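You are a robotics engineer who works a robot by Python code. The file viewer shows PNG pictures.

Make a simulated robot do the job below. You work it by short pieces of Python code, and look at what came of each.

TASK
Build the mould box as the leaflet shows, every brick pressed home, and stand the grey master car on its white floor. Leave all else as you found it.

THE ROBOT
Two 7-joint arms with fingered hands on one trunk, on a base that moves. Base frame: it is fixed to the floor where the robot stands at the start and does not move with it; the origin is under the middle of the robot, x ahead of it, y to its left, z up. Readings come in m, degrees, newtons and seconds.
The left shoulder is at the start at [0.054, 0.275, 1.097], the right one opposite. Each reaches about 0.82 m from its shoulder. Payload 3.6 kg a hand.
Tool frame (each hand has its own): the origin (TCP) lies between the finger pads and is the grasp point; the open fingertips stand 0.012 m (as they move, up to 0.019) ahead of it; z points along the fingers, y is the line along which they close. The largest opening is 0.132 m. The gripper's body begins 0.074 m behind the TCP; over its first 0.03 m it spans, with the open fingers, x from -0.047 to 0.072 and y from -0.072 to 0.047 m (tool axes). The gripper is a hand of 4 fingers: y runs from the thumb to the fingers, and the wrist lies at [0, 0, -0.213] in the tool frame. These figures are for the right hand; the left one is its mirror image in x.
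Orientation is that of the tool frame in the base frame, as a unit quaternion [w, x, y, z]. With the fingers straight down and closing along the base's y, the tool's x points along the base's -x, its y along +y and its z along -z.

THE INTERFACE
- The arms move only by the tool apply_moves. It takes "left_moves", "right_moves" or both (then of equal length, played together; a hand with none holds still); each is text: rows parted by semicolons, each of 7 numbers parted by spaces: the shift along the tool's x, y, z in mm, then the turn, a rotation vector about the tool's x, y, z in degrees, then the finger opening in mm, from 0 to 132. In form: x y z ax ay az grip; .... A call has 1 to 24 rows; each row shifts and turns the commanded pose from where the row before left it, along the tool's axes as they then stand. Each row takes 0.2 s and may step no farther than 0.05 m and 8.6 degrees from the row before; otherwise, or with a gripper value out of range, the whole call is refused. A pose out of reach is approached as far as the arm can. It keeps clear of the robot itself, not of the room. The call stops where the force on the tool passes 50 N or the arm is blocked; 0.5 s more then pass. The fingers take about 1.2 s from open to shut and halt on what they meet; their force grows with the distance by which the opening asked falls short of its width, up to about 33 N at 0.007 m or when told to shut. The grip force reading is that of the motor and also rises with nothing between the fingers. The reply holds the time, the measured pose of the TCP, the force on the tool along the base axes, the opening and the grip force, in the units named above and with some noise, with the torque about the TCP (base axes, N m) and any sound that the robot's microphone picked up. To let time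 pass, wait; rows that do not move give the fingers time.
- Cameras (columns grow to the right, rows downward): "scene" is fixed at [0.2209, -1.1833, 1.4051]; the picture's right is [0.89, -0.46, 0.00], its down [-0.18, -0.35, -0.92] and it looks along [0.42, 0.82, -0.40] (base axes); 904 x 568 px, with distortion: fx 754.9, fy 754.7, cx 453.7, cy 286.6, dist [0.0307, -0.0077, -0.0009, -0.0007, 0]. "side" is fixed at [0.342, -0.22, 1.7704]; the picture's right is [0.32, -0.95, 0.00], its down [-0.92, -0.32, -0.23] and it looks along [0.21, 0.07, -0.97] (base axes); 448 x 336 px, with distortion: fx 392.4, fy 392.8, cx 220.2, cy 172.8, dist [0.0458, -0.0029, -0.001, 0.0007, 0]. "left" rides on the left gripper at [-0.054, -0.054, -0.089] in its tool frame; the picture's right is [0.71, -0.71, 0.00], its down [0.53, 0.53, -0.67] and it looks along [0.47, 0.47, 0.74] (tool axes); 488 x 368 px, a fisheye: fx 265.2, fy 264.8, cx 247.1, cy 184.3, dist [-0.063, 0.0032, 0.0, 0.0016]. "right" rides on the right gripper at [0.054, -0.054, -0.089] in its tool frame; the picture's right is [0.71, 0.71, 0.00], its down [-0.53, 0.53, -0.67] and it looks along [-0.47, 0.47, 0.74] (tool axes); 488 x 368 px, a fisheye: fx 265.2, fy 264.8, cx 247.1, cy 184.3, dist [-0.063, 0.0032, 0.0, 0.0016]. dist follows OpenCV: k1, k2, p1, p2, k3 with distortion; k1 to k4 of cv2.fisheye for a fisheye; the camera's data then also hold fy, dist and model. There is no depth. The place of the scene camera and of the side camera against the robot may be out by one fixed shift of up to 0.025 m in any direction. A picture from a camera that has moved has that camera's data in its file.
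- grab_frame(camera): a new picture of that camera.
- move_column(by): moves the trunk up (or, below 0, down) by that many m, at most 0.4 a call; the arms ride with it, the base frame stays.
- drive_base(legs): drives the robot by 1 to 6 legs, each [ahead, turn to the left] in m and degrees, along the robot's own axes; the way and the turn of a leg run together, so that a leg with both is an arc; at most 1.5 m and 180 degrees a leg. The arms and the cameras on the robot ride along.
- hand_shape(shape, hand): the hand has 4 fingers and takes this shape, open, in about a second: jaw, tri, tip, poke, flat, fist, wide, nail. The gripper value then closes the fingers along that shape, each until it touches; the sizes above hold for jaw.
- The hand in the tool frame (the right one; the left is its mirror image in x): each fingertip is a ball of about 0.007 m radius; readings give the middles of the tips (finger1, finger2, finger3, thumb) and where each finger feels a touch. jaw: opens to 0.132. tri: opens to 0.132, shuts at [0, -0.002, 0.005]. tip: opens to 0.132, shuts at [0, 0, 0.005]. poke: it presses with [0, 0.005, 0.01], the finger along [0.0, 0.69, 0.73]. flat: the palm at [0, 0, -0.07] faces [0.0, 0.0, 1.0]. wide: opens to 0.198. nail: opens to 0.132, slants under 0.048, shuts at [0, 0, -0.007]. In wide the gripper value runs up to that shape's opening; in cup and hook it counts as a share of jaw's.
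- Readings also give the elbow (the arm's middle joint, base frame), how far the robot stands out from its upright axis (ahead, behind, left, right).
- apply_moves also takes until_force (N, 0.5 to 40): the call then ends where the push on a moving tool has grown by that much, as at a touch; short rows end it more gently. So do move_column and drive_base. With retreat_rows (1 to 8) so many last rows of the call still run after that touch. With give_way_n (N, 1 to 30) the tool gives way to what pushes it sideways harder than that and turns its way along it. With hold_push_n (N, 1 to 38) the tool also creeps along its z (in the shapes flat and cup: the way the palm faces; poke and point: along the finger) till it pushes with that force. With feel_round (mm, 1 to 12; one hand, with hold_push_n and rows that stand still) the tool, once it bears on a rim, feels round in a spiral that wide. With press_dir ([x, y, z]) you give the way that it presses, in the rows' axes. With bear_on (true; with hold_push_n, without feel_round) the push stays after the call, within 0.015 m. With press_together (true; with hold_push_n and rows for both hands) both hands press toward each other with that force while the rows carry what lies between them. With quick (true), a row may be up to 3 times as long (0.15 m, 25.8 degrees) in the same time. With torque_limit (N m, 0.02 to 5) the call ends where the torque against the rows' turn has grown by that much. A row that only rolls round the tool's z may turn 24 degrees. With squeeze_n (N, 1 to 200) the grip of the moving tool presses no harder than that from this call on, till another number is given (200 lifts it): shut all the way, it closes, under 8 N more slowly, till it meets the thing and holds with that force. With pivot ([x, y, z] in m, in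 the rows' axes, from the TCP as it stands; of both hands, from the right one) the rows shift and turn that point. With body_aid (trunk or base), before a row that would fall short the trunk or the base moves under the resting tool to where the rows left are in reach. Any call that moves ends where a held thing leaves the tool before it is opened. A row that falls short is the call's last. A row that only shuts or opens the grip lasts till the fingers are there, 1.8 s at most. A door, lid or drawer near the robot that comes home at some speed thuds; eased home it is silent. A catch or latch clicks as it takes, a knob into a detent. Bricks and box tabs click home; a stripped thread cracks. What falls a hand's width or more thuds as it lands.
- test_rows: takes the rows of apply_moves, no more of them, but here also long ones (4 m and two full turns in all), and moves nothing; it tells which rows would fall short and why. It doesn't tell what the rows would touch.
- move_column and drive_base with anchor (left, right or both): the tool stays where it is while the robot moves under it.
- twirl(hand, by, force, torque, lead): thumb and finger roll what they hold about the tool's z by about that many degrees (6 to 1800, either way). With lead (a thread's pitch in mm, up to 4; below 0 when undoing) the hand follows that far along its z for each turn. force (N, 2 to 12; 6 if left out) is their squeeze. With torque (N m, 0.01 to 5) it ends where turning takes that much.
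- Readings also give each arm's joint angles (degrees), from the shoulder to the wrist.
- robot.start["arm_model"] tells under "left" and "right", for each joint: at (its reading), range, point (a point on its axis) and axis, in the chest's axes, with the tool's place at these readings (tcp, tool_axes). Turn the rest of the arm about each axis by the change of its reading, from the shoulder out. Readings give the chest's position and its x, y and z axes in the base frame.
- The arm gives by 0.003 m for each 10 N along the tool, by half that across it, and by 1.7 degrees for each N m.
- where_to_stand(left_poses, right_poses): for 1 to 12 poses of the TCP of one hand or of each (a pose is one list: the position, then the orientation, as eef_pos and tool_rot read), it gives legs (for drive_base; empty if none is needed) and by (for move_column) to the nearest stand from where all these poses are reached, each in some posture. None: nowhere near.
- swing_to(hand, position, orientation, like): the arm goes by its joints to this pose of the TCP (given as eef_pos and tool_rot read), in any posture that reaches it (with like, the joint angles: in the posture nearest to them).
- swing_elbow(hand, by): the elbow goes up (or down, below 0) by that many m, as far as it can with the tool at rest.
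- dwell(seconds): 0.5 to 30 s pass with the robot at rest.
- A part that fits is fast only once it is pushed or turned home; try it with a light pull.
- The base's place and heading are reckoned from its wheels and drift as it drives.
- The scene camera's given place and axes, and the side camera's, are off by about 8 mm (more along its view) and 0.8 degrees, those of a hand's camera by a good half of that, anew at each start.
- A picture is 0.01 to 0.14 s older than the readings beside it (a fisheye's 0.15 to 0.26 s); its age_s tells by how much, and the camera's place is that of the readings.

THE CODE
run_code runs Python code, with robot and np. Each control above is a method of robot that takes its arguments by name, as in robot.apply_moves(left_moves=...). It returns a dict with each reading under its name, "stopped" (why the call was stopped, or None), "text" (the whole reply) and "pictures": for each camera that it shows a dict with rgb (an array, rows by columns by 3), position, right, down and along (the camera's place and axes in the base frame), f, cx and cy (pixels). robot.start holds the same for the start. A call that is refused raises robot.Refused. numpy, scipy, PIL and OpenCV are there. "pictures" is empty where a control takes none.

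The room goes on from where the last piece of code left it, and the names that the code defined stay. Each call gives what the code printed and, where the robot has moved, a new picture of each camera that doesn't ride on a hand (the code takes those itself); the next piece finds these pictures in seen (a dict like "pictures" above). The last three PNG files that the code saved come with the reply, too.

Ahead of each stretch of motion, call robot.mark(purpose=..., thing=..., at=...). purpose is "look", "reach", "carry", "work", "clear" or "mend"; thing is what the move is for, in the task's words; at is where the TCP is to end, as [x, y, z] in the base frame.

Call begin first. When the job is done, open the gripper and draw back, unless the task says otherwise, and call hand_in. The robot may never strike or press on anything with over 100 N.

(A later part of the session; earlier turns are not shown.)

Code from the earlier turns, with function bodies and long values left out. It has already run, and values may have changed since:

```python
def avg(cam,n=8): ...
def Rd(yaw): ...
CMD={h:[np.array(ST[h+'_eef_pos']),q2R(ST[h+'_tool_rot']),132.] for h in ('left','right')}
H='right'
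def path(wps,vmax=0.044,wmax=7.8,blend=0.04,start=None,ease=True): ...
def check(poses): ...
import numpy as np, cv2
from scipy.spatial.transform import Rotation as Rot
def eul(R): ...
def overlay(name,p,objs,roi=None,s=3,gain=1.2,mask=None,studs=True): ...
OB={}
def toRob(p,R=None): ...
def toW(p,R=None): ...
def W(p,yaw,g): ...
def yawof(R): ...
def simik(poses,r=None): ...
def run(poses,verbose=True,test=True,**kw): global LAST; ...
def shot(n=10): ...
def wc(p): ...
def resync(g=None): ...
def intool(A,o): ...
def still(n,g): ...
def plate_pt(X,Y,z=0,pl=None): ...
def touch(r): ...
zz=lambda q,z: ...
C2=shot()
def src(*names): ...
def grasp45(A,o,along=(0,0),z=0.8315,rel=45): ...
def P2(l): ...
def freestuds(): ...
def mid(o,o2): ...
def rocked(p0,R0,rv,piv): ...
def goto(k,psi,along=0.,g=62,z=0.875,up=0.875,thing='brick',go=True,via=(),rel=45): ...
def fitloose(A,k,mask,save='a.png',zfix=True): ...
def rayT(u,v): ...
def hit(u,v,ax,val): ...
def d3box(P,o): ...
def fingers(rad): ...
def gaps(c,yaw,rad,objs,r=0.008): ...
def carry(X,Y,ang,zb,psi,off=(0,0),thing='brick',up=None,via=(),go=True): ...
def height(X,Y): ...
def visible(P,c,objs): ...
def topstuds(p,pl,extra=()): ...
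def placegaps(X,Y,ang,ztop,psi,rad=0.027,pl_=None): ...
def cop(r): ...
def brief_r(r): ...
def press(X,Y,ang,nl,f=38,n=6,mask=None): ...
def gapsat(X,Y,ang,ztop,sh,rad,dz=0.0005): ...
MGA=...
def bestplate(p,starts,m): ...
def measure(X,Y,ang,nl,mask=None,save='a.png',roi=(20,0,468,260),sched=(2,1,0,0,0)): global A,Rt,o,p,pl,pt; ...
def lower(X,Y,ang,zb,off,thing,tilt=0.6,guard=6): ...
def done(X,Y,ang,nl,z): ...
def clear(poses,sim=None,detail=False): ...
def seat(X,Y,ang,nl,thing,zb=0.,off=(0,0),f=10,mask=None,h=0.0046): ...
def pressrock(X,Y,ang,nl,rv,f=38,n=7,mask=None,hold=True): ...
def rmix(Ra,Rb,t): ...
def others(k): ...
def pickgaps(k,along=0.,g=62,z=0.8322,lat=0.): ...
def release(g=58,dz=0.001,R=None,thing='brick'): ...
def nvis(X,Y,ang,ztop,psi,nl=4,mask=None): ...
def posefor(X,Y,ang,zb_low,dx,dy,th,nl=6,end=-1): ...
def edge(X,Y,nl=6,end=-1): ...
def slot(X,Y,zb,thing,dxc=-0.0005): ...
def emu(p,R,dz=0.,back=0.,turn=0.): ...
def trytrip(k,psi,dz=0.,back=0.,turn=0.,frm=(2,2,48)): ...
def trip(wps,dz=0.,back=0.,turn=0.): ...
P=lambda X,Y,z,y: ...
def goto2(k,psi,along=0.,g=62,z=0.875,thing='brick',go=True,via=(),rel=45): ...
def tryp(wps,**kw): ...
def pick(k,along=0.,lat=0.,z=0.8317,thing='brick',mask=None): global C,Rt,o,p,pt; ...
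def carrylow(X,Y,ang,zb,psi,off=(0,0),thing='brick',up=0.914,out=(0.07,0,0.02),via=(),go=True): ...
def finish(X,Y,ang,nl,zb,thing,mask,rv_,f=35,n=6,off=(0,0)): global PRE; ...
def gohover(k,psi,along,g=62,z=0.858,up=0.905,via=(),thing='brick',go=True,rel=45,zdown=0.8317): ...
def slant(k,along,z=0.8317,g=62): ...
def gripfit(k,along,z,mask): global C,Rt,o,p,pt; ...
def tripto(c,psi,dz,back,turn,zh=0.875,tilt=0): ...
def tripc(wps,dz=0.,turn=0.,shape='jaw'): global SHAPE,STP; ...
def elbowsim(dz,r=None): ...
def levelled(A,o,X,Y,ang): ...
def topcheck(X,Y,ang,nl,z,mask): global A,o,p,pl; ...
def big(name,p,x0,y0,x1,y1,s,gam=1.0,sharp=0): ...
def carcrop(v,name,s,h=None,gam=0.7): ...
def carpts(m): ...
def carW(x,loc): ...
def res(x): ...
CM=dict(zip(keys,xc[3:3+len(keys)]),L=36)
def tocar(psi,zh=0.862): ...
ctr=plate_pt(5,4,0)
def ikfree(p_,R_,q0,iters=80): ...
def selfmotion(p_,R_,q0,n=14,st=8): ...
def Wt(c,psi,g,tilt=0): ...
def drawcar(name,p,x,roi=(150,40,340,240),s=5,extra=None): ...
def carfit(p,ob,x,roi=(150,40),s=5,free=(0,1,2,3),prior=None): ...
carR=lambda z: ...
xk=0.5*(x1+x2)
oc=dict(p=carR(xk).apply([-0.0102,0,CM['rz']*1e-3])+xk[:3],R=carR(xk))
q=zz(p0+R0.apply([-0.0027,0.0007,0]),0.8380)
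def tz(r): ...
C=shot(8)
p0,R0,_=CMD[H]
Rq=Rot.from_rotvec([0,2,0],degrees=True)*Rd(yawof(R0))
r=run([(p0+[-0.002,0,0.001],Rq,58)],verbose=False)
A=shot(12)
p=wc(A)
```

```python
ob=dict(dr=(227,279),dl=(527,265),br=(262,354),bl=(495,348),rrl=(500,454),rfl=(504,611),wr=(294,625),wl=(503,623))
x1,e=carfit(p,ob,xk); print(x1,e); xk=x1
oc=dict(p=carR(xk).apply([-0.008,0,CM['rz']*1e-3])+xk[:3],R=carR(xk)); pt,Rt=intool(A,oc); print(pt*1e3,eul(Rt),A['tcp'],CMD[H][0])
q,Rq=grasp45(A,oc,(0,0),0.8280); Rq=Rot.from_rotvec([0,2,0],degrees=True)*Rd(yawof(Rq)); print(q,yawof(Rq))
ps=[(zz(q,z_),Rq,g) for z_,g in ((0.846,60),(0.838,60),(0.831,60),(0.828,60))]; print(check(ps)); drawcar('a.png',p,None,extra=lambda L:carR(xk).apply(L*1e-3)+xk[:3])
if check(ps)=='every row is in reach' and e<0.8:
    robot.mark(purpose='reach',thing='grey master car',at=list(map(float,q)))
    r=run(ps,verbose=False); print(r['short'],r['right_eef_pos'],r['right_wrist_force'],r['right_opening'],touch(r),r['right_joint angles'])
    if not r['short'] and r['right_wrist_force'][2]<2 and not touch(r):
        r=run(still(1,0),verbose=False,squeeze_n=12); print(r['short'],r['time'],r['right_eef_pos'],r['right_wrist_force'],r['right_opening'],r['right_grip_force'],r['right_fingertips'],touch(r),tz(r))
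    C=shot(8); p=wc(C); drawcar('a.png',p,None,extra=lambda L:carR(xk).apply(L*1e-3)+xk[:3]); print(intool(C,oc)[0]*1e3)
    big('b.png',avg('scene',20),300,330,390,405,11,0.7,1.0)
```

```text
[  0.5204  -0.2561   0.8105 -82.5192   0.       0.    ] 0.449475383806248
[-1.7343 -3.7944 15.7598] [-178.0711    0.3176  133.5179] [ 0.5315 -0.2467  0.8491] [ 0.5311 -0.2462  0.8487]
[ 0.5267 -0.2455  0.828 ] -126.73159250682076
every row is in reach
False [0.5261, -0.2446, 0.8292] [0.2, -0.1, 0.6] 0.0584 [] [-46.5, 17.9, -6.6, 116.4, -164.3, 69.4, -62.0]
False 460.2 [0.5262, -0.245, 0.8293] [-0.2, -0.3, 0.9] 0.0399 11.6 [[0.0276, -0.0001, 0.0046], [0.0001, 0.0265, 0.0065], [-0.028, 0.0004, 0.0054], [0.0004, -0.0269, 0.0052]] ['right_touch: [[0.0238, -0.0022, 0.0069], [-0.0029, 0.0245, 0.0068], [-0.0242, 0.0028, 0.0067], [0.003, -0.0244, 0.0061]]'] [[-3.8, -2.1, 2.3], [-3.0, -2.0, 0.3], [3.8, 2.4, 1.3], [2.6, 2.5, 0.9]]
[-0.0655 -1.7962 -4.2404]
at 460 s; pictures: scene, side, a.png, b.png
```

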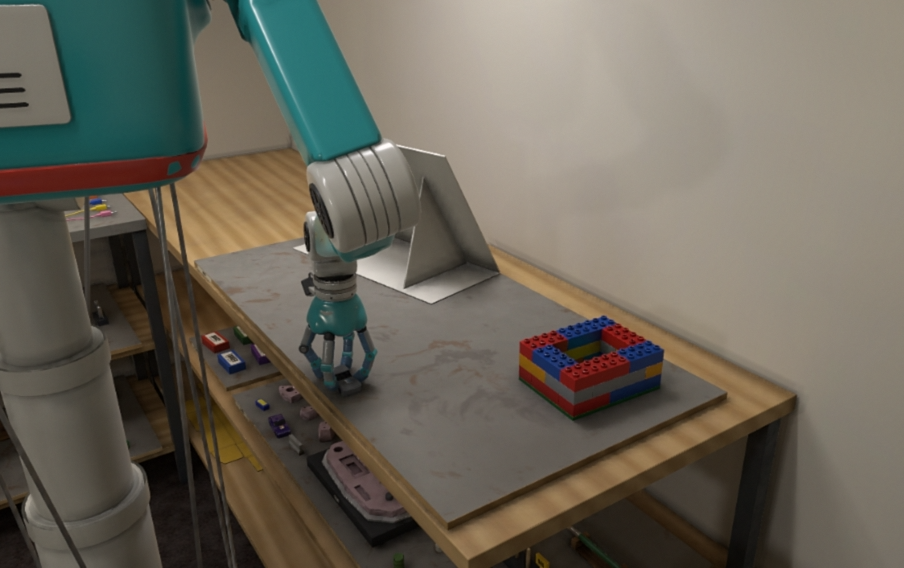

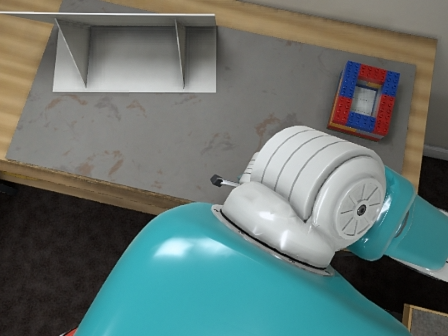

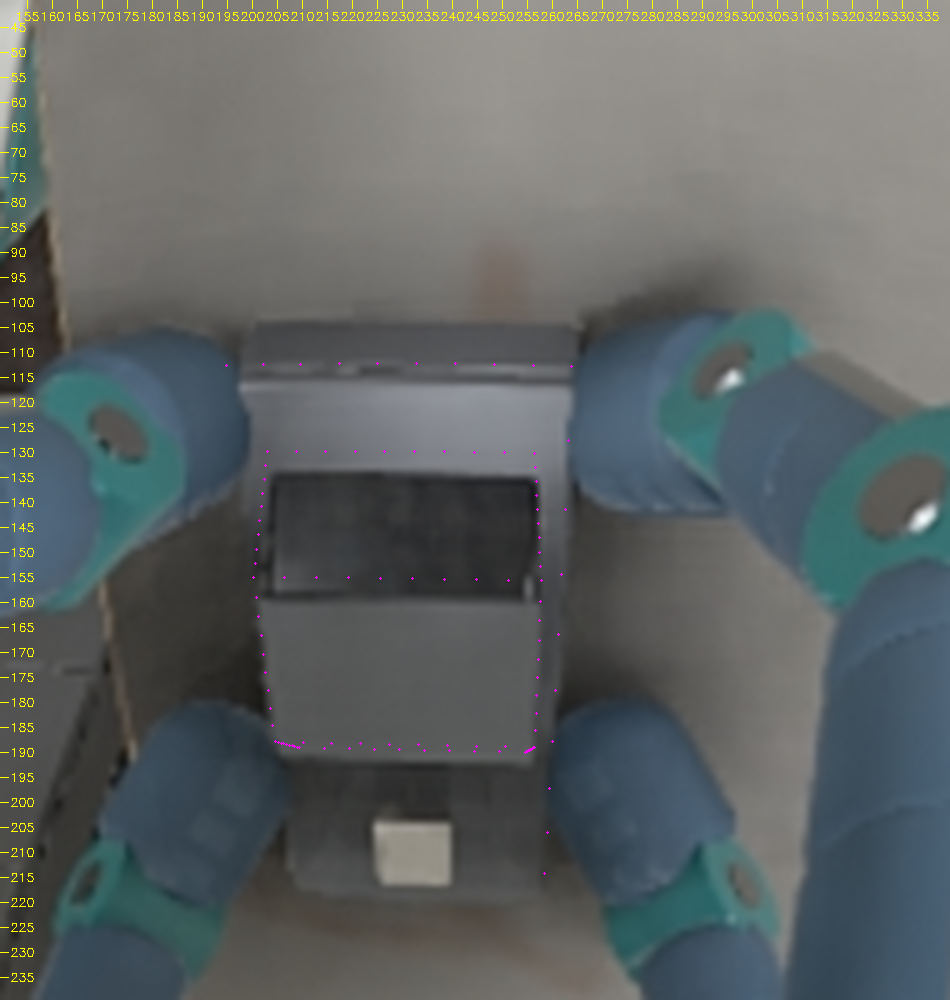

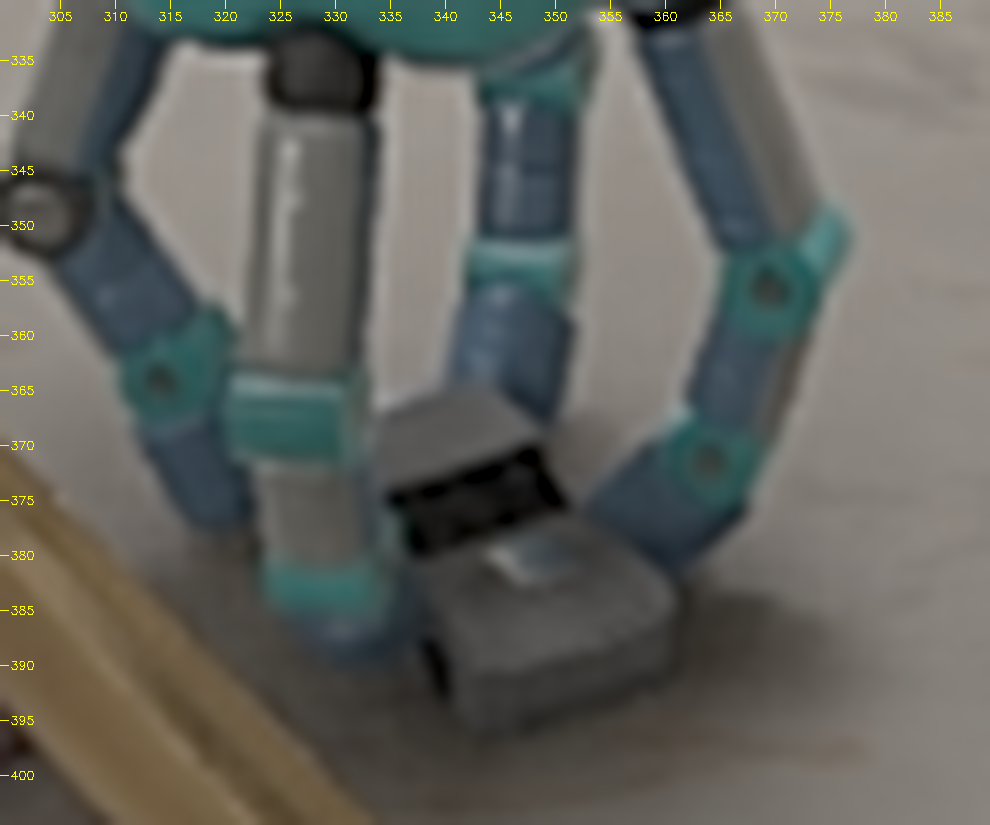

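```python
Cg=C; p0,R0,_=CMD[H]; robot.mark(purpose='carry',thing='grey master car',at=list(map(float,toRob(zz(ctr,0.876)))))
r=run([(p0+d,R0,0) for d in ([0,0,0.003],[0.002,0,0.008],[0.008,-0.003,0.013])],verbose=False); print(r['stopped'],r['time'],r['right_eef_pos'],r['right_wrist_force'],r['right_opening'],r['right_grip_force'],r['right_fingertips'],tz(r))
C=shot(8); p=wc(C); big('a.png',p,150,40,340,240,5,0.75,0.4)
def shiftpx(Ia,Ib,box):
    x0,y0,x1,y1=box; a=Ia['rgb'].mean(2).astype(np.float32); b=Ib['rgb'].mean(2).astype(np.float32)
    m=cv2.matchTemplate(cv2.resize(b[y0-12:y1+12,x0-12:x1+12],None,fx=4,fy=4,interpolation=cv2.INTER_CUBIC),cv2.resize(a[y0:y1,x0:x1],None,fx=4,fy=4,interpolation=cv2.INTER_CUBIC),cv2.TM_CCOEFF_NORMED); _,v,_,l=cv2.minMaxLoc(m); return (l[0]-48)/4,(l[1]-48)/4,round(v,2)
print(shiftpx(Cg,C,(199,112,262,165)),shiftpx(Cg,C,(215,186,250,221)))
```

```text
None 461.3 [0.5354, -0.2494, 0.842] [-0.4, 0.6, 0.0] 0.0319 12.0 [[0.0083, 0.0001, -0.0016], [-0.0001, 0.0108, -0.001], [-0.0134, -0.0008, -0.0006], [0.0003, -0.0131, -0.0002]] []
(-3.25, -12.0, 0.62) (11.25, 11.0, 0.46)
at 462 s; pictures: scene, side, a.png
```

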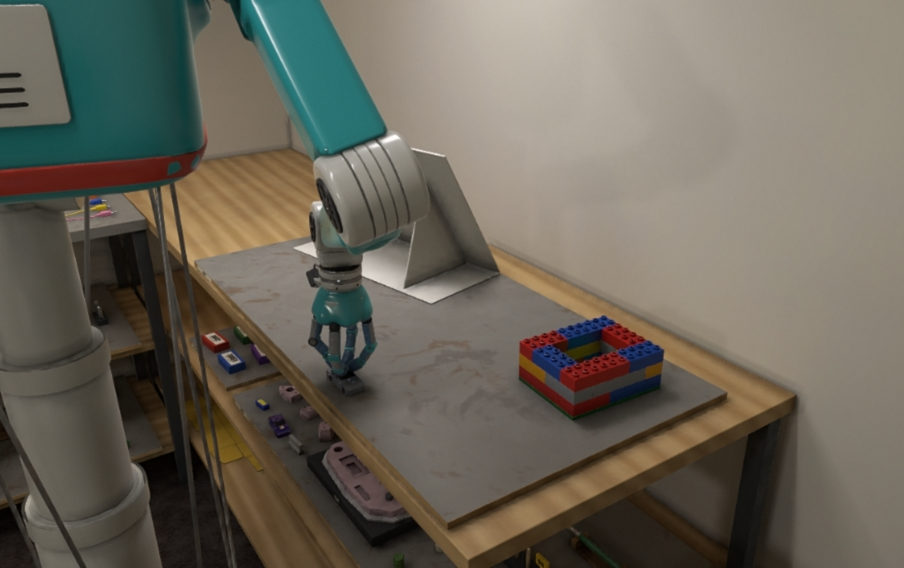

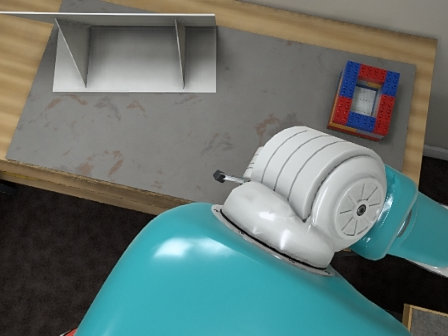

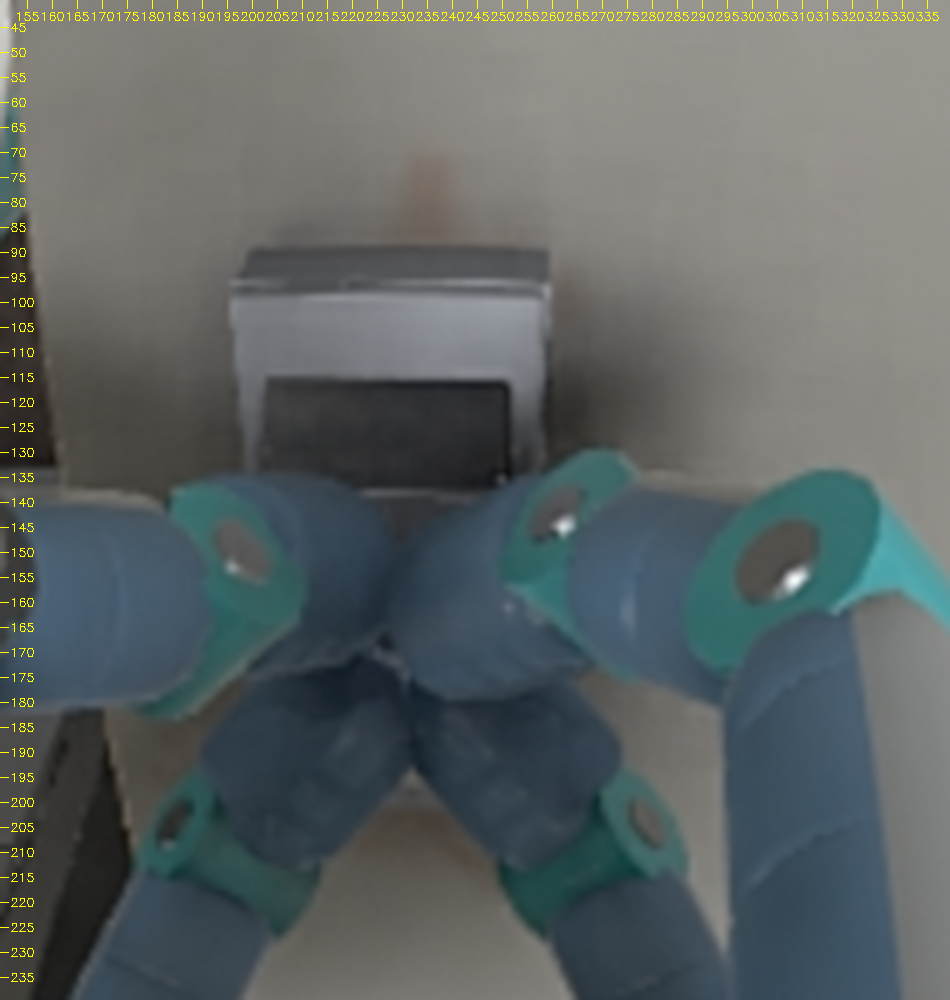

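```python
print('\n'.join(l for l in r['text'].split('\n') if not l.startswith('left')))
big('a.png',avg('scene',30),300,330,390,405,11,0.7,1.0); big('b.png',wc(Cg),185,90,280,165,11,0.55,0.8); big('c.png',wc(C2),340,0,450,160,7,0.6,0.8); None
```

```text
time: 461.3
right_eef_pos: [0.5354, -0.2494, 0.842]
right_tool_rot: [-0.007, 0.894, 0.448, -0.016]
right_wrist_force: [-0.4, 0.6, 0.0]
right_wrist_torque: [0.0, -0.02, -0.01]
right_opening: 0.0319
right_grip_force: 12.0
right_shape: jaw
right_fingertips: [[0.0083, 0.0001, -0.0016], [-0.0001, 0.0108, -0.001], [-0.0134, -0.0008, -0.0006], [0.0003, -0.0131, -0.0002]]
right_joint angles: [-47.8, 19.5, -5.4, 118.9, -162.5, 70.6, -62.1]
right_elbow: [0.495, -0.5085, 1.1813]
right joints allow a turn about the tool's z of: [240.0, -170.0]
trunk travel left (down, up): [-0.668, 0.008]
robot x, y, heading: [0.1718, -0.2509, 81.8]
stands out: [0.498, 0.272, 0.343, 0.416]
chest position: [0.1724, -0.2503, 1.3907]
chest axes: [[0.1427, 0.9898, 0.0], [-0.9898, 0.1427, 0.0001], [0.0001, -0.0001, 1.0]]
stops so far: 1
at 462 s; pictures: a.png, b.png, c.png
```

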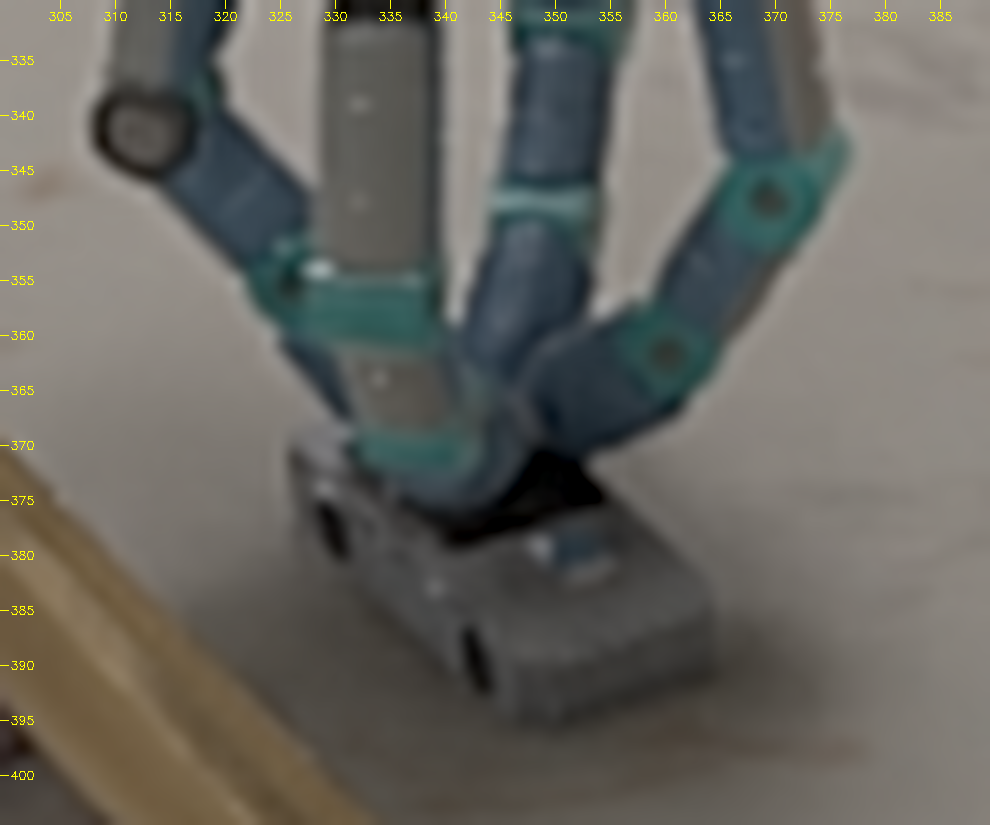

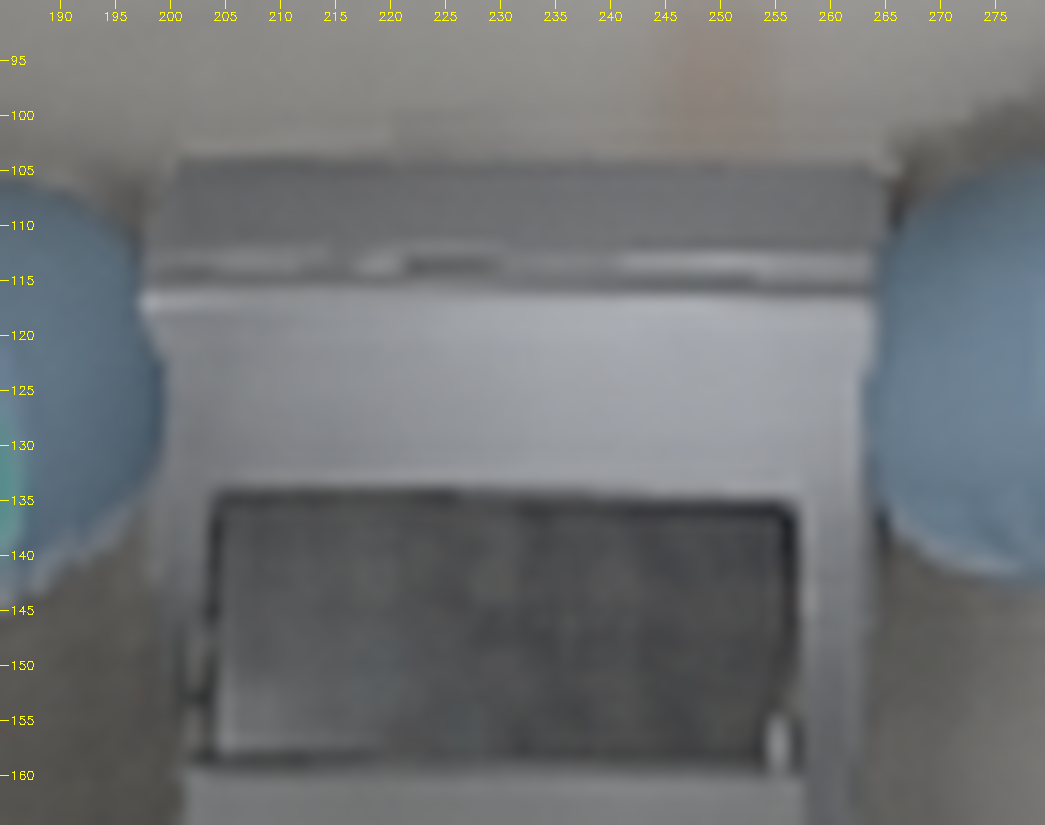

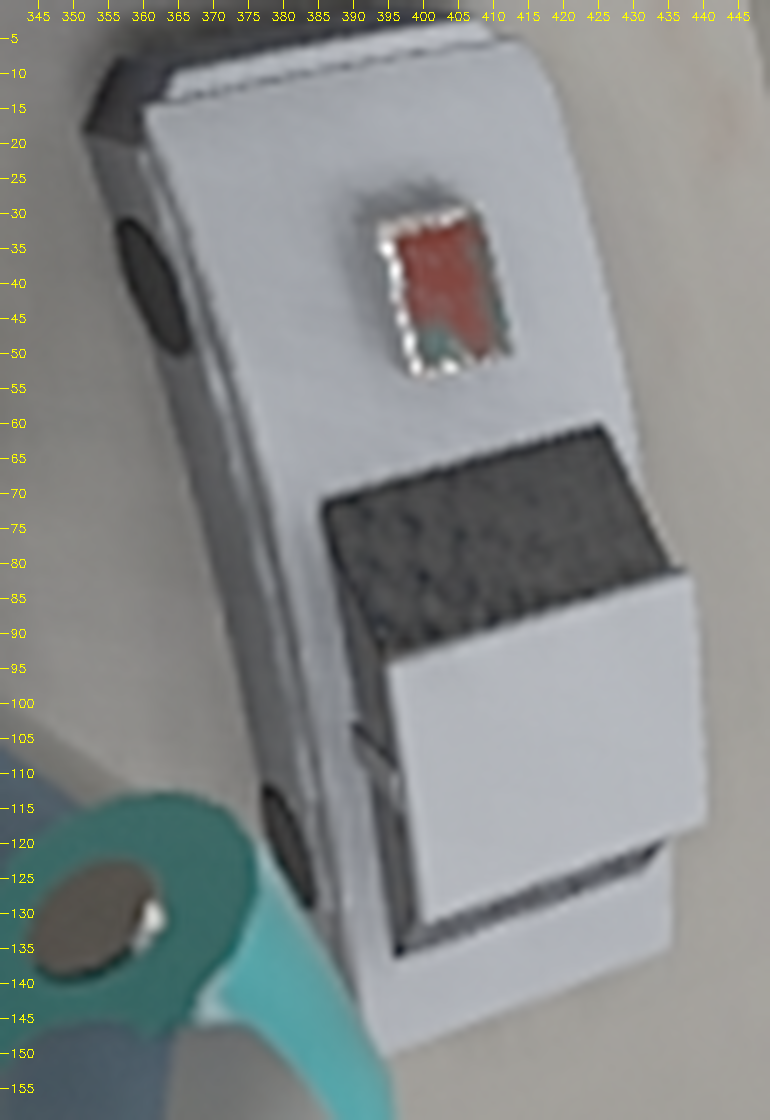

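```python
p0,R0,_=CMD[H]; Rq=Rot.from_rotvec([0,0.6,0],degrees=True)*Rd(yawof(R0))
ps=[(p0+[0,0,0.002],R0,40),(p0+[-0.001,0.003,0.004],Rq,60),(p0+[-0.001,0.003,0.004],Rq,60)]; print(check(ps+[(p0+[-0.003,0.003,-0.018],Rq,60)]))
robot.mark(purpose='mend',thing='grey master car',at=list(map(float,zz(p0,0.824))))
r=run(ps,verbose=False,squeeze_n=200); print(r['short'],r['right_eef_pos'],r['right_opening'],r['right_joint angles'],r['right_fingertips'])
A=shot(12); p=wc(A); big('a.png',p,150,40,340,240,5,0.75,0.4); None
```

```text
every row is in reach
False [0.5336, -0.2457, 0.8457] 0.0588 [-47.2, 23.8, -9.1, 120.1, -163.7, 70.0, -55.9] [[0.0376, -0.0002, 0.0064], [0.0008, 0.0363, 0.006], [-0.0365, -0.0007, 0.0061], [0.0006, -0.0376, 0.0069]]
at 463 s; pictures: scene, side, a.png
```

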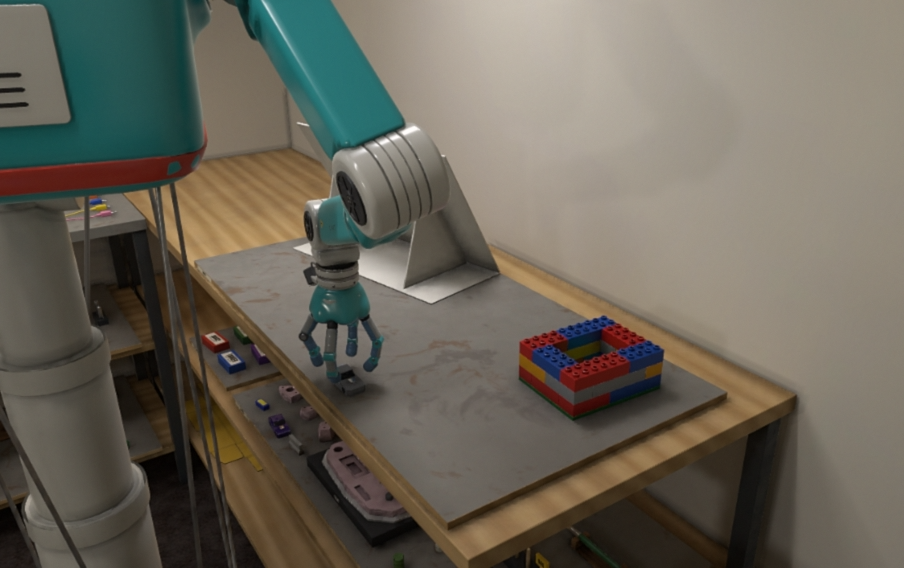

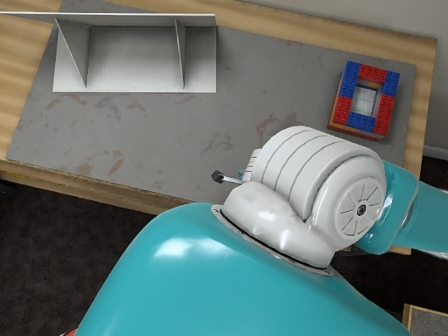

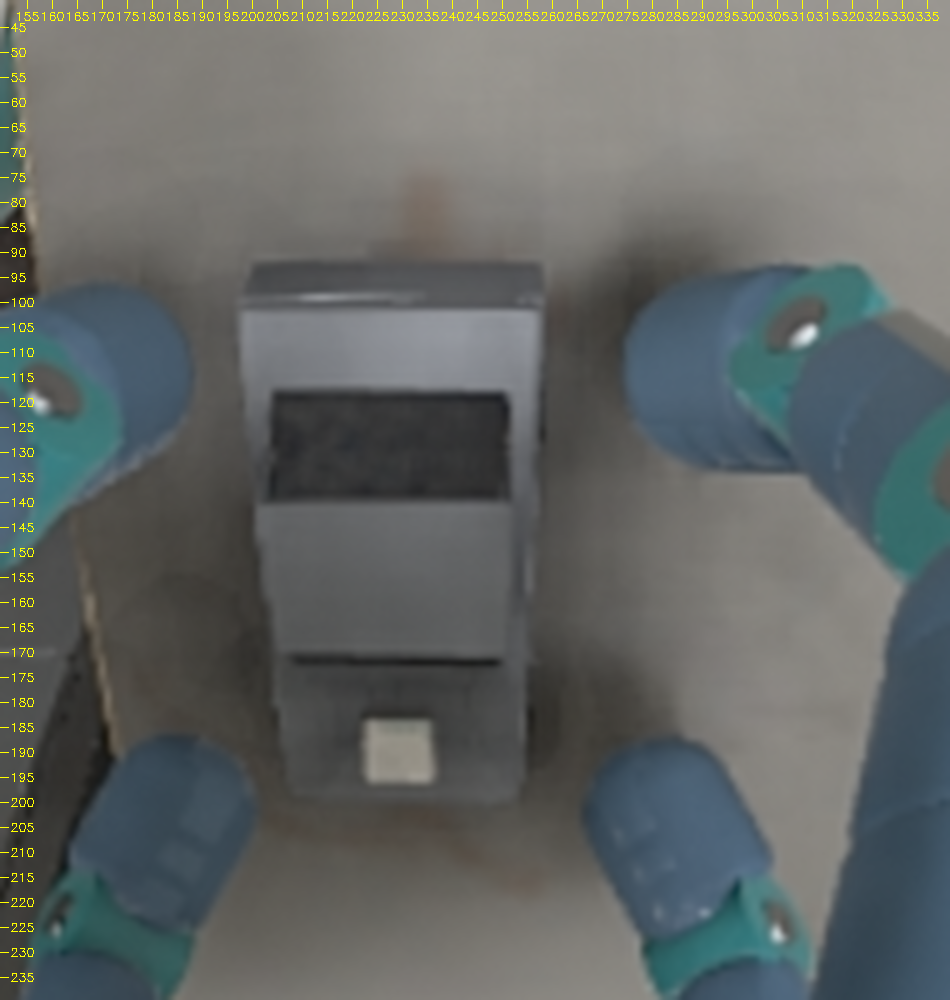

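```python
ob=dict(dr=(240,310),dl=(543,310),br=(271,391),bl=(508,393),rrr=(265,501),rrl=(512,502),rfr=(279,654),rfl=(509,657),wr=(292,664),wl=(501,665))
xk,e=carfit(p,ob,xk); print(xk,e)
oc=dict(p=carR(xk).apply([-0.008,0,CM['rz']*1e-3])+xk[:3],R=carR(xk)); pt,Rt=intool(A,oc); print(pt*1e3,eul(Rt),A['tcp'],CMD[H][0])
q,Rq=grasp45(A,oc,(0,0),0.8280); Rq=Rot.from_rotvec([0,0.6,0],degrees=True)*Rd(yawof(Rq)); print(q,yawof(Rq))
ps=[(zz(q,z_),Rq,60) for z_ in (0.843,0.836,0.830,0.826,0.822,0.820)]; print(check(ps))
robot.mark(purpose='reach',thing='grey master car',at=list(map(float,zz(q,0.824))))
r=run(ps,verbose=False,until_force=2.5); print(r['stopped'],r['right_eef_pos'],r['right_wrist_force'],r['right_opening'],r['right_fingertips'],touch(r),r['right_joint angles'])
print(resync(60),CMD[H][0]); B=shot(8); p=wc(B); drawcar('a.png',p,None,extra=lambda L:carR(xk).apply(L*1e-3)+xk[:3]); print(intool(B,oc)[0]*1e3)
```

```text
[  0.5247  -0.259    0.8128 -83.2177   0.       0.    ] 0.44684214182999415
[-3.1223 -1.3462 12.0161] [-179.2303    0.0452  135.7178] [ 0.5336 -0.2457  0.8457] [ 0.5337 -0.2455  0.845 ]
[ 0.5306 -0.2473  0.828 ] -127.4478523030854
every row is in reach
stopped in row 6 (right hand): the force on the tool changed by as much as was asked; the commanded pose now lies on the row's line, as far along as the tool got [0.5303, -0.2477, 0.8243] [-0.8, 0.1, 1.9] 0.0593 [[0.0362, -0.0003, 0.0043], [-0.0005, 0.0354, 0.0055], [-0.0365, -0.0007, 0.0061], [0.0006, -0.0376, 0.0069]] ['right_touch: [[0.0371, 0.0022, 0.0129], [0.0033, 0.0373, 0.0131], -, -]'] [-43.9, 31.3, -17.0, 115.8, -163.8, 64.5, -45.2]
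0.0005756801890788904 [ 0.5309 -0.2477  0.825 ]
[-0.1853 -0.3744 -8.7487]
at 465 s; pictures: scene, side, a.png
```

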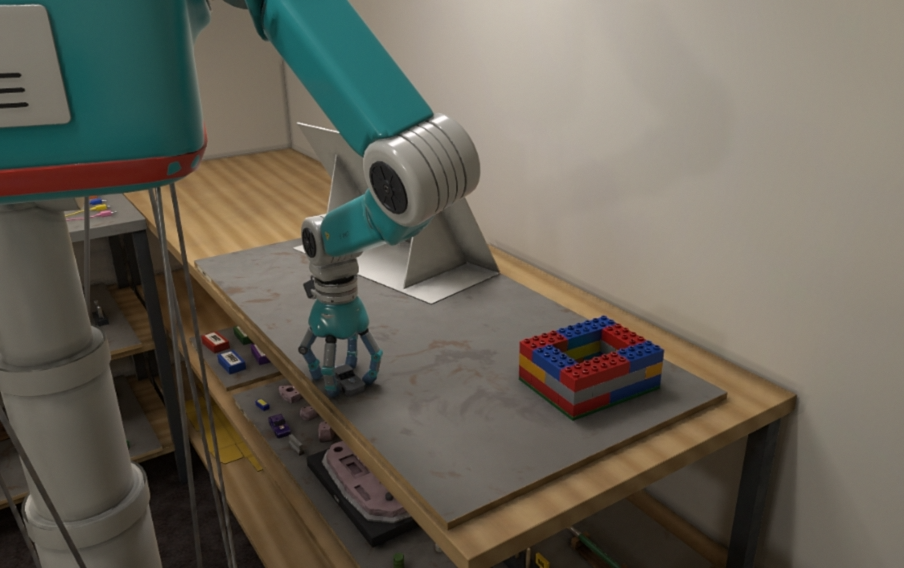

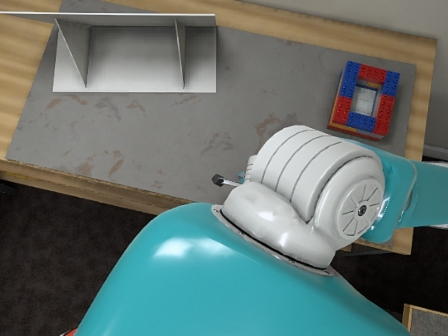

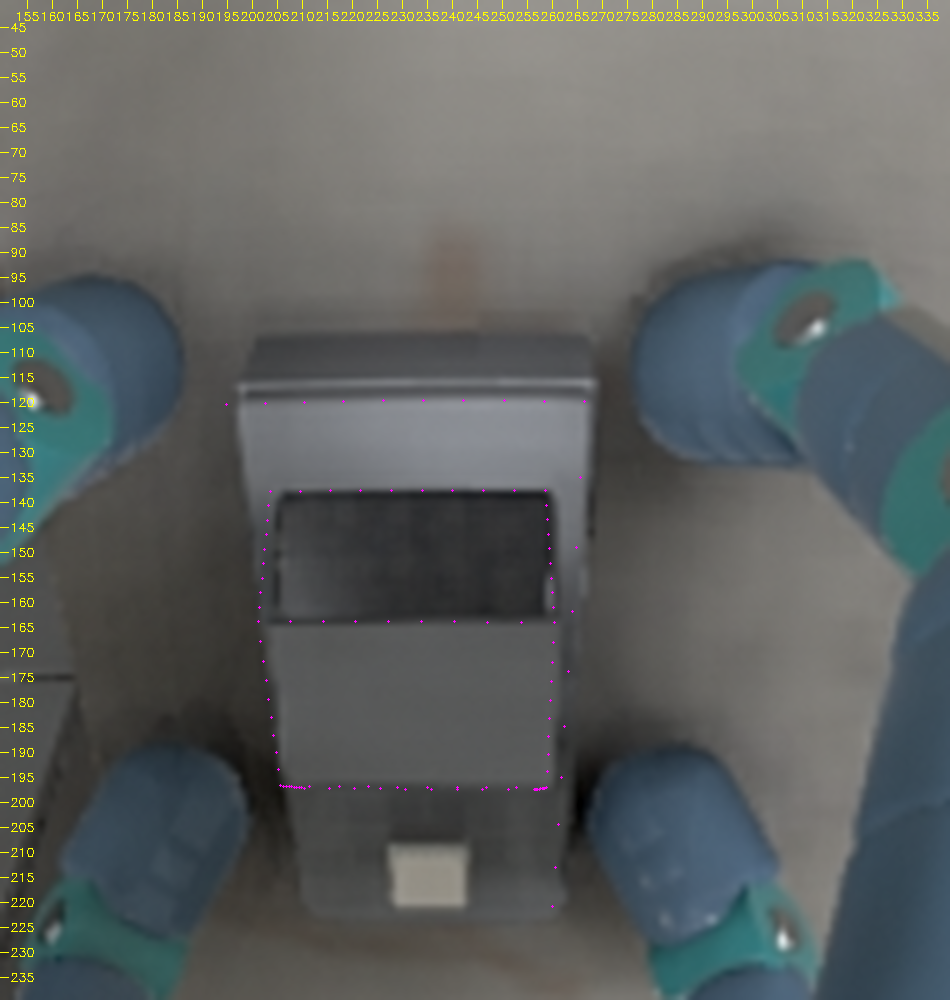

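```python
r=run(still(1,0),verbose=False); print(r['short'],r['time'],r['right_eef_pos'],r['right_wrist_force'],r['right_opening'],r['right_grip_force'],r['right_fingertips'],touch(r),tz(r))
Cg=shot(8); big('b.png',wc(Cg),150,40,340,240,5,0.75,0.4)
if r['right_grip_force']>20 and r['right_opening']>0.036:
    p0,R0,_=CMD[H]; robot.mark(purpose='carry',thing='grey master car',at=list(map(float,toRob(zz(ctr,0.876)))))
    r=run([(p0+d,R0,0) for d in ([0,0,0.003],[0.001,0,0.007])],verbose=False); print(r['stopped'],r['time'],r['right_eef_pos'],r['right_wrist_force'],r['right_opening'],r['right_grip_force'],r['right_fingertips'],tz(r))
    C=shot(8); p=wc(C); big('a.png',p,150,40,340,240,5,0.75,0.4); print(shiftpx(Cg,C,(203,112,262,168)),shiftpx(Cg,C,(215,190,250,225)))
```

```text
False 466.1 [0.5314, -0.2464, 0.8236] [0.7, -0.2, 1.0] 0.041 33.6 [[0.0266, -0.0007, 0.0038], [0.0009, 0.0276, 0.004], [-0.0249, 0.0004, 0.0051], [0.0, -0.024, 0.0038]] ['right_touch: [[0.0253, -0.0022, 0.0047], [-0.0032, 0.0256, 0.0073], [-0.0228, 0.0033, 0.008], [0.0009, -0.0203, 0.0037]]'] [[-1.3, -1.5, 0.9], [-4.1, -2.0, 3.3], [2.1, 2.9, 2.9], [0.9, 3.7, -0.1]]
None 466.8 [0.531, -0.2467, 0.8311] [0.0, -0.4, 0.6] 0.0416 33.3 [[0.0266, -0.0007, 0.0038], [0.0009, 0.0276, 0.004], [-0.0249, 0.0004, 0.0051], [0.0, -0.024, 0.0038]] [[-1.7, -1.1, 0.7], [-3.6, -1.4, 2.4], [1.2, 2.6, 2.7], [2.0, 3.3, -0.8]]
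(0.0, 0.75, 0.99) (0.0, 0.0, 0.99)
at 467 s; pictures: scene, side, b.png, a.png
```

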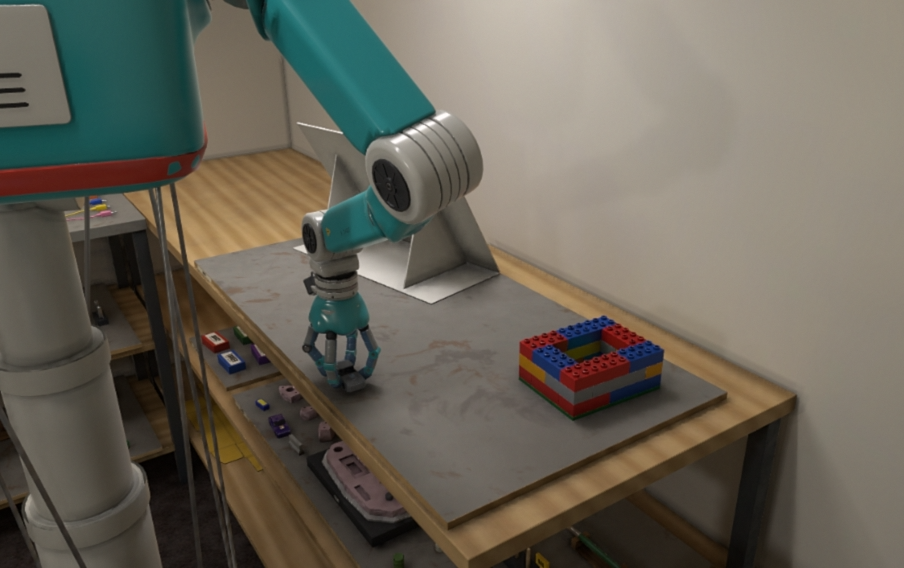

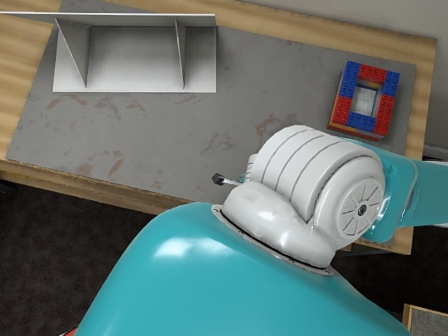

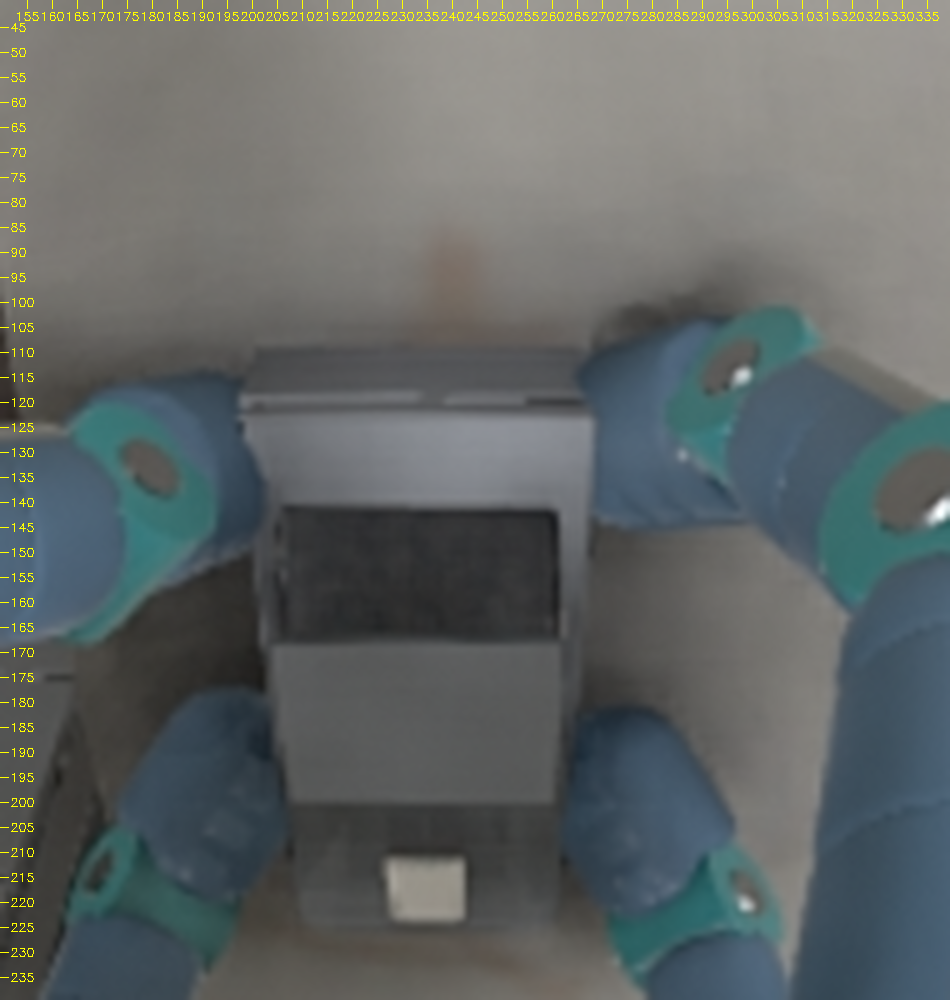

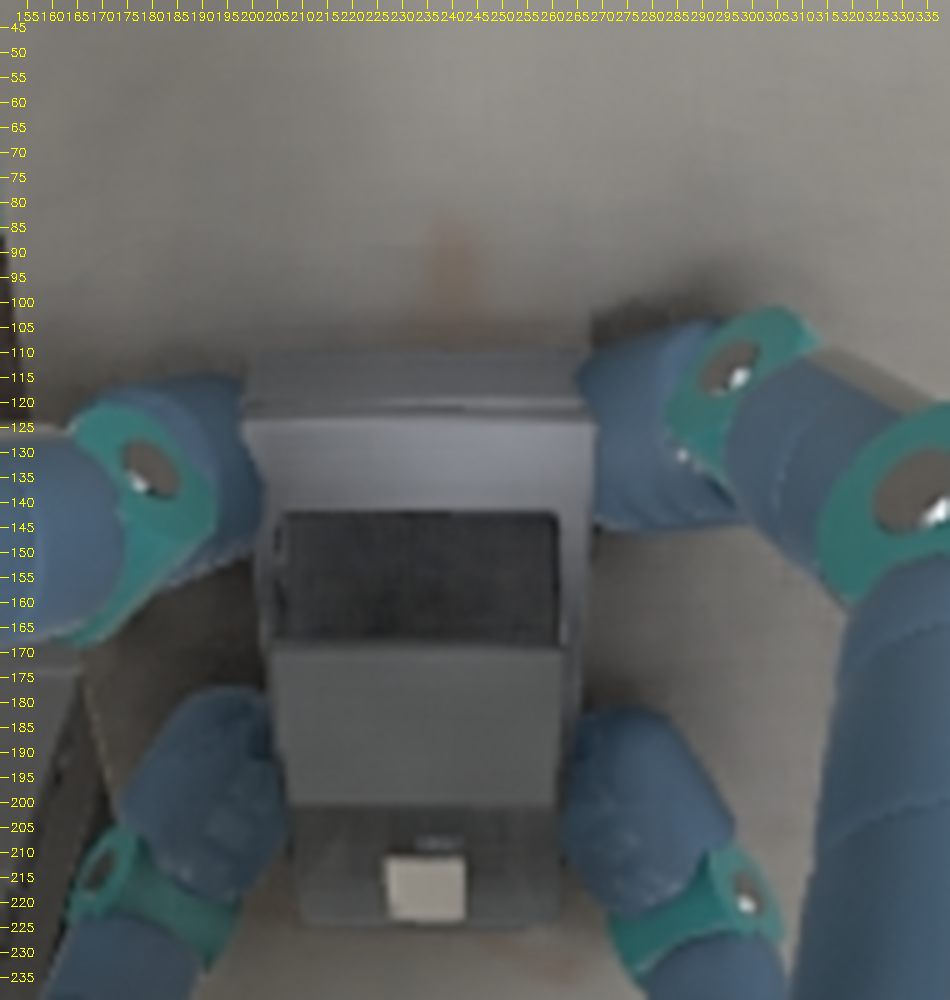

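```python
ob=dict(dr=(241,424),dl=(595,424),br=(281,513),bl=(557,513),rrr=(272,646),rrl=(563,648),rfr=(287,803),rfl=(556,803))
xh,e=carfit(p,ob,xk+[0,0,0.007,0,0,0],free=(0,1,2,3,4,5),prior=[.01,.01,.01,5,1.5,1.5]); print(xh,e)
och=dict(p=carR(xh).apply([-0.0015,0,0])+xh[:3],R=carR(xh)); ptc,Rtc=intool(C,och); print('car bottom middle in tool',np.round(ptc*1e3,1),np.round(eul(Rtc),1))
pl=OB['plate']; pyaw=eul(pl['R'])[2]; psi=pyaw+135
cB=plate_pt(5,4,0,pl); Rw=Rd(psi); axl=Rw.apply(ptc); ex=pl['R'].apply([1,0,0]); ey=pl['R'].apply([0,1,0])
cT=cB-ex*np.dot(axl,ex)-ey*np.dot(Rw.apply([0.00065,0.00065,0]),ey); print(cT,np.dot(axl,ex),np.dot(axl,ey))
p0,R0,_=CMD[H]
ps=path([(p0+[0.008,-0.003,0.012],R0,0),W([0.61,-0.305,0.862],205,0),W([0.69,-0.365,0.903],170,0),W(zz(cT,0.906),psi,0),W(zz(cT,0.899),psi,0)],blend=0.02,vmax=0.04)
sim=simik(ps); Qs=np.array([s[0] for s in sim]); print(len(ps),check(ps+[W(zz(cT,0.87),psi,0)]),np.round(Qs.min(0)),np.round(Qs.max(0)),np.round(Qs[-1])); print([np.round(toW(x[0]),3).tolist() for x in ps])
```

```text
[  0.5257  -0.2601   0.8188 -83.731   -0.7001   0.4613] 0.333330085510867
car bottom middle in tool [-5.3  5.9 11.8] [180.   -0.6 135.5]
[ 0.8456 -0.4298  0.8168] -0.007921795599777338 -0.00039223181932367617
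14 every row is in reach [ -63.   39.  -19.   74. -161.   56.  -38.] [ -44.   45.   27.  119. -107.   63.  -18.] [ -52.   45.   27.   74. -107.   59.  -21.]
[[0.535, -0.256, 0.843], [0.557, -0.27, 0.85], [0.579, -0.285, 0.855], [0.601, -0.299, 0.86], [0.621, -0.313, 0.867], [0.638, -0.326, 0.876], [0.655, -0.339, 0.885], [0.673, -0.352, 0.894], [0.692, -0.365, 0.902], [0.726, -0.38, 0.904], [0.762, -0.395, 0.904], [0.798, -0.41, 0.905], [0.834, -0.425, 0.905], [0.846, -0.43, 0.899]]
at 467 s; pictures: scene, side
```

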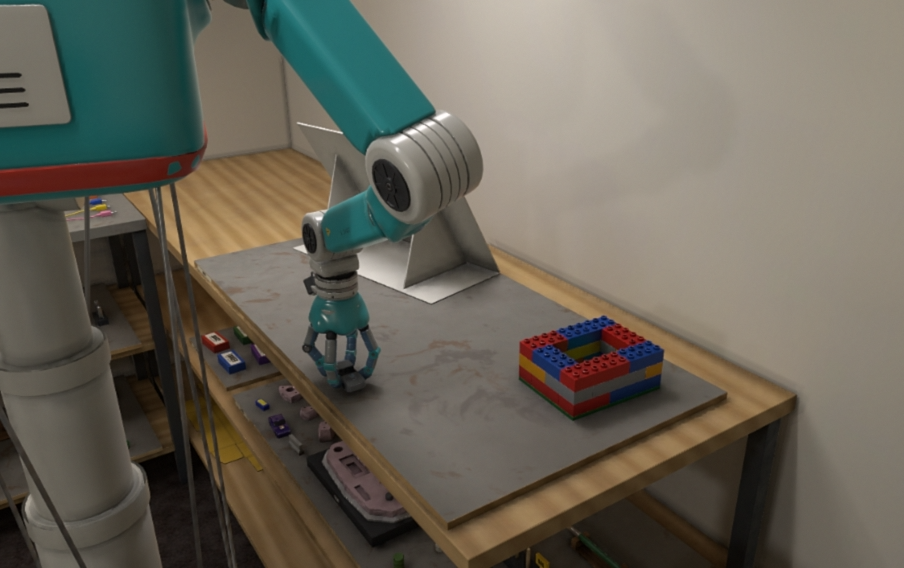

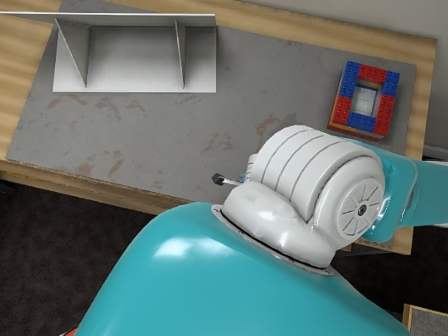

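```python
Ch=C; r=run(ps); print(r['right_fingertips'],tz(r))
A=shot(); p=wc(A); print(shiftpx(Ch,A,(203,118,262,168)),shiftpx(Ch,A,(215,190,250,222)))
MC=MGA.copy(); MC[100:235,190:275]=True
b=dict(pl,p=zz(pl['p'],0.8165)); pl,inf=bestplate(p,[b]+[dict(b,p=b['p']+d) for d in ([0,0,-.002],[0,0,.002],[.002,0,0],[-.002,0,0],[0,.002,0],[0,-.002,0])],MC)
ppl,Rpl=intool(A,pl); tcp_in=Rpl.inv().apply(-ppl); print(pl['p'],eul(pl['R']),inf['n'],inf['med'],'TCP in plate',np.round(tcp_in*1e3,1),'car',np.round(Rpl.inv().apply(ptc-ppl)*1e3,1),np.round(eul(Rpl.inv()*Rtc),1))
overlay('a.png',p,[],s=2)
```

```text
{'stopped': None, 'time': 470.1, 'right_eef_pos': [0.8537, -0.4232, 0.8998], 'right_tool_rot': [0.0, 0.935, -0.354, 0.001], 'right_wrist_force': [0.7, -0.2, -0.2], 'right_wrist_torque': [-0.04, 0.0, 0.02], 'right_opening': 0.0415, 'right_grip_force': 32.8, 'right_joint angles': [-50.2, 41.5, 32.1, 75.1, -111.9, 63.5, -22.3], 'right_elbow': [0.6141, -0.5089, 1.2508], 'robot x, y, heading': [0.1717, -0.251, 81.8]}
["right joints allow a turn about the tool's z of: [220.0, -150.0]", 'stops so far: 1']
[[0.0266, -0.0007, 0.0038], [0.0009, 0.0276, 0.004], [-0.0249, 0.0004, 0.0051], [-0.0005, -0.0226, 0.004]] [[-2.2, -1.3, -0.4], [-4.3, -1.7, 3.9], [2.2, 2.4, 3.1], [2.4, 2.7, 0.3]]
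(2.75, 2.75, 0.85) (12.0, -1.5, 0.48)
[ 0.8372 -0.4304  0.8179] [-0.1948 -0.3704  2.2731] 24 0.2340729835380389 TCP in plate [ 7.6 -0.4 82.4] car [-0.4 -0.8 70.6] [  -0.2    0.3 -180. ]
at 470 s; pictures: scene, side, a.png
```

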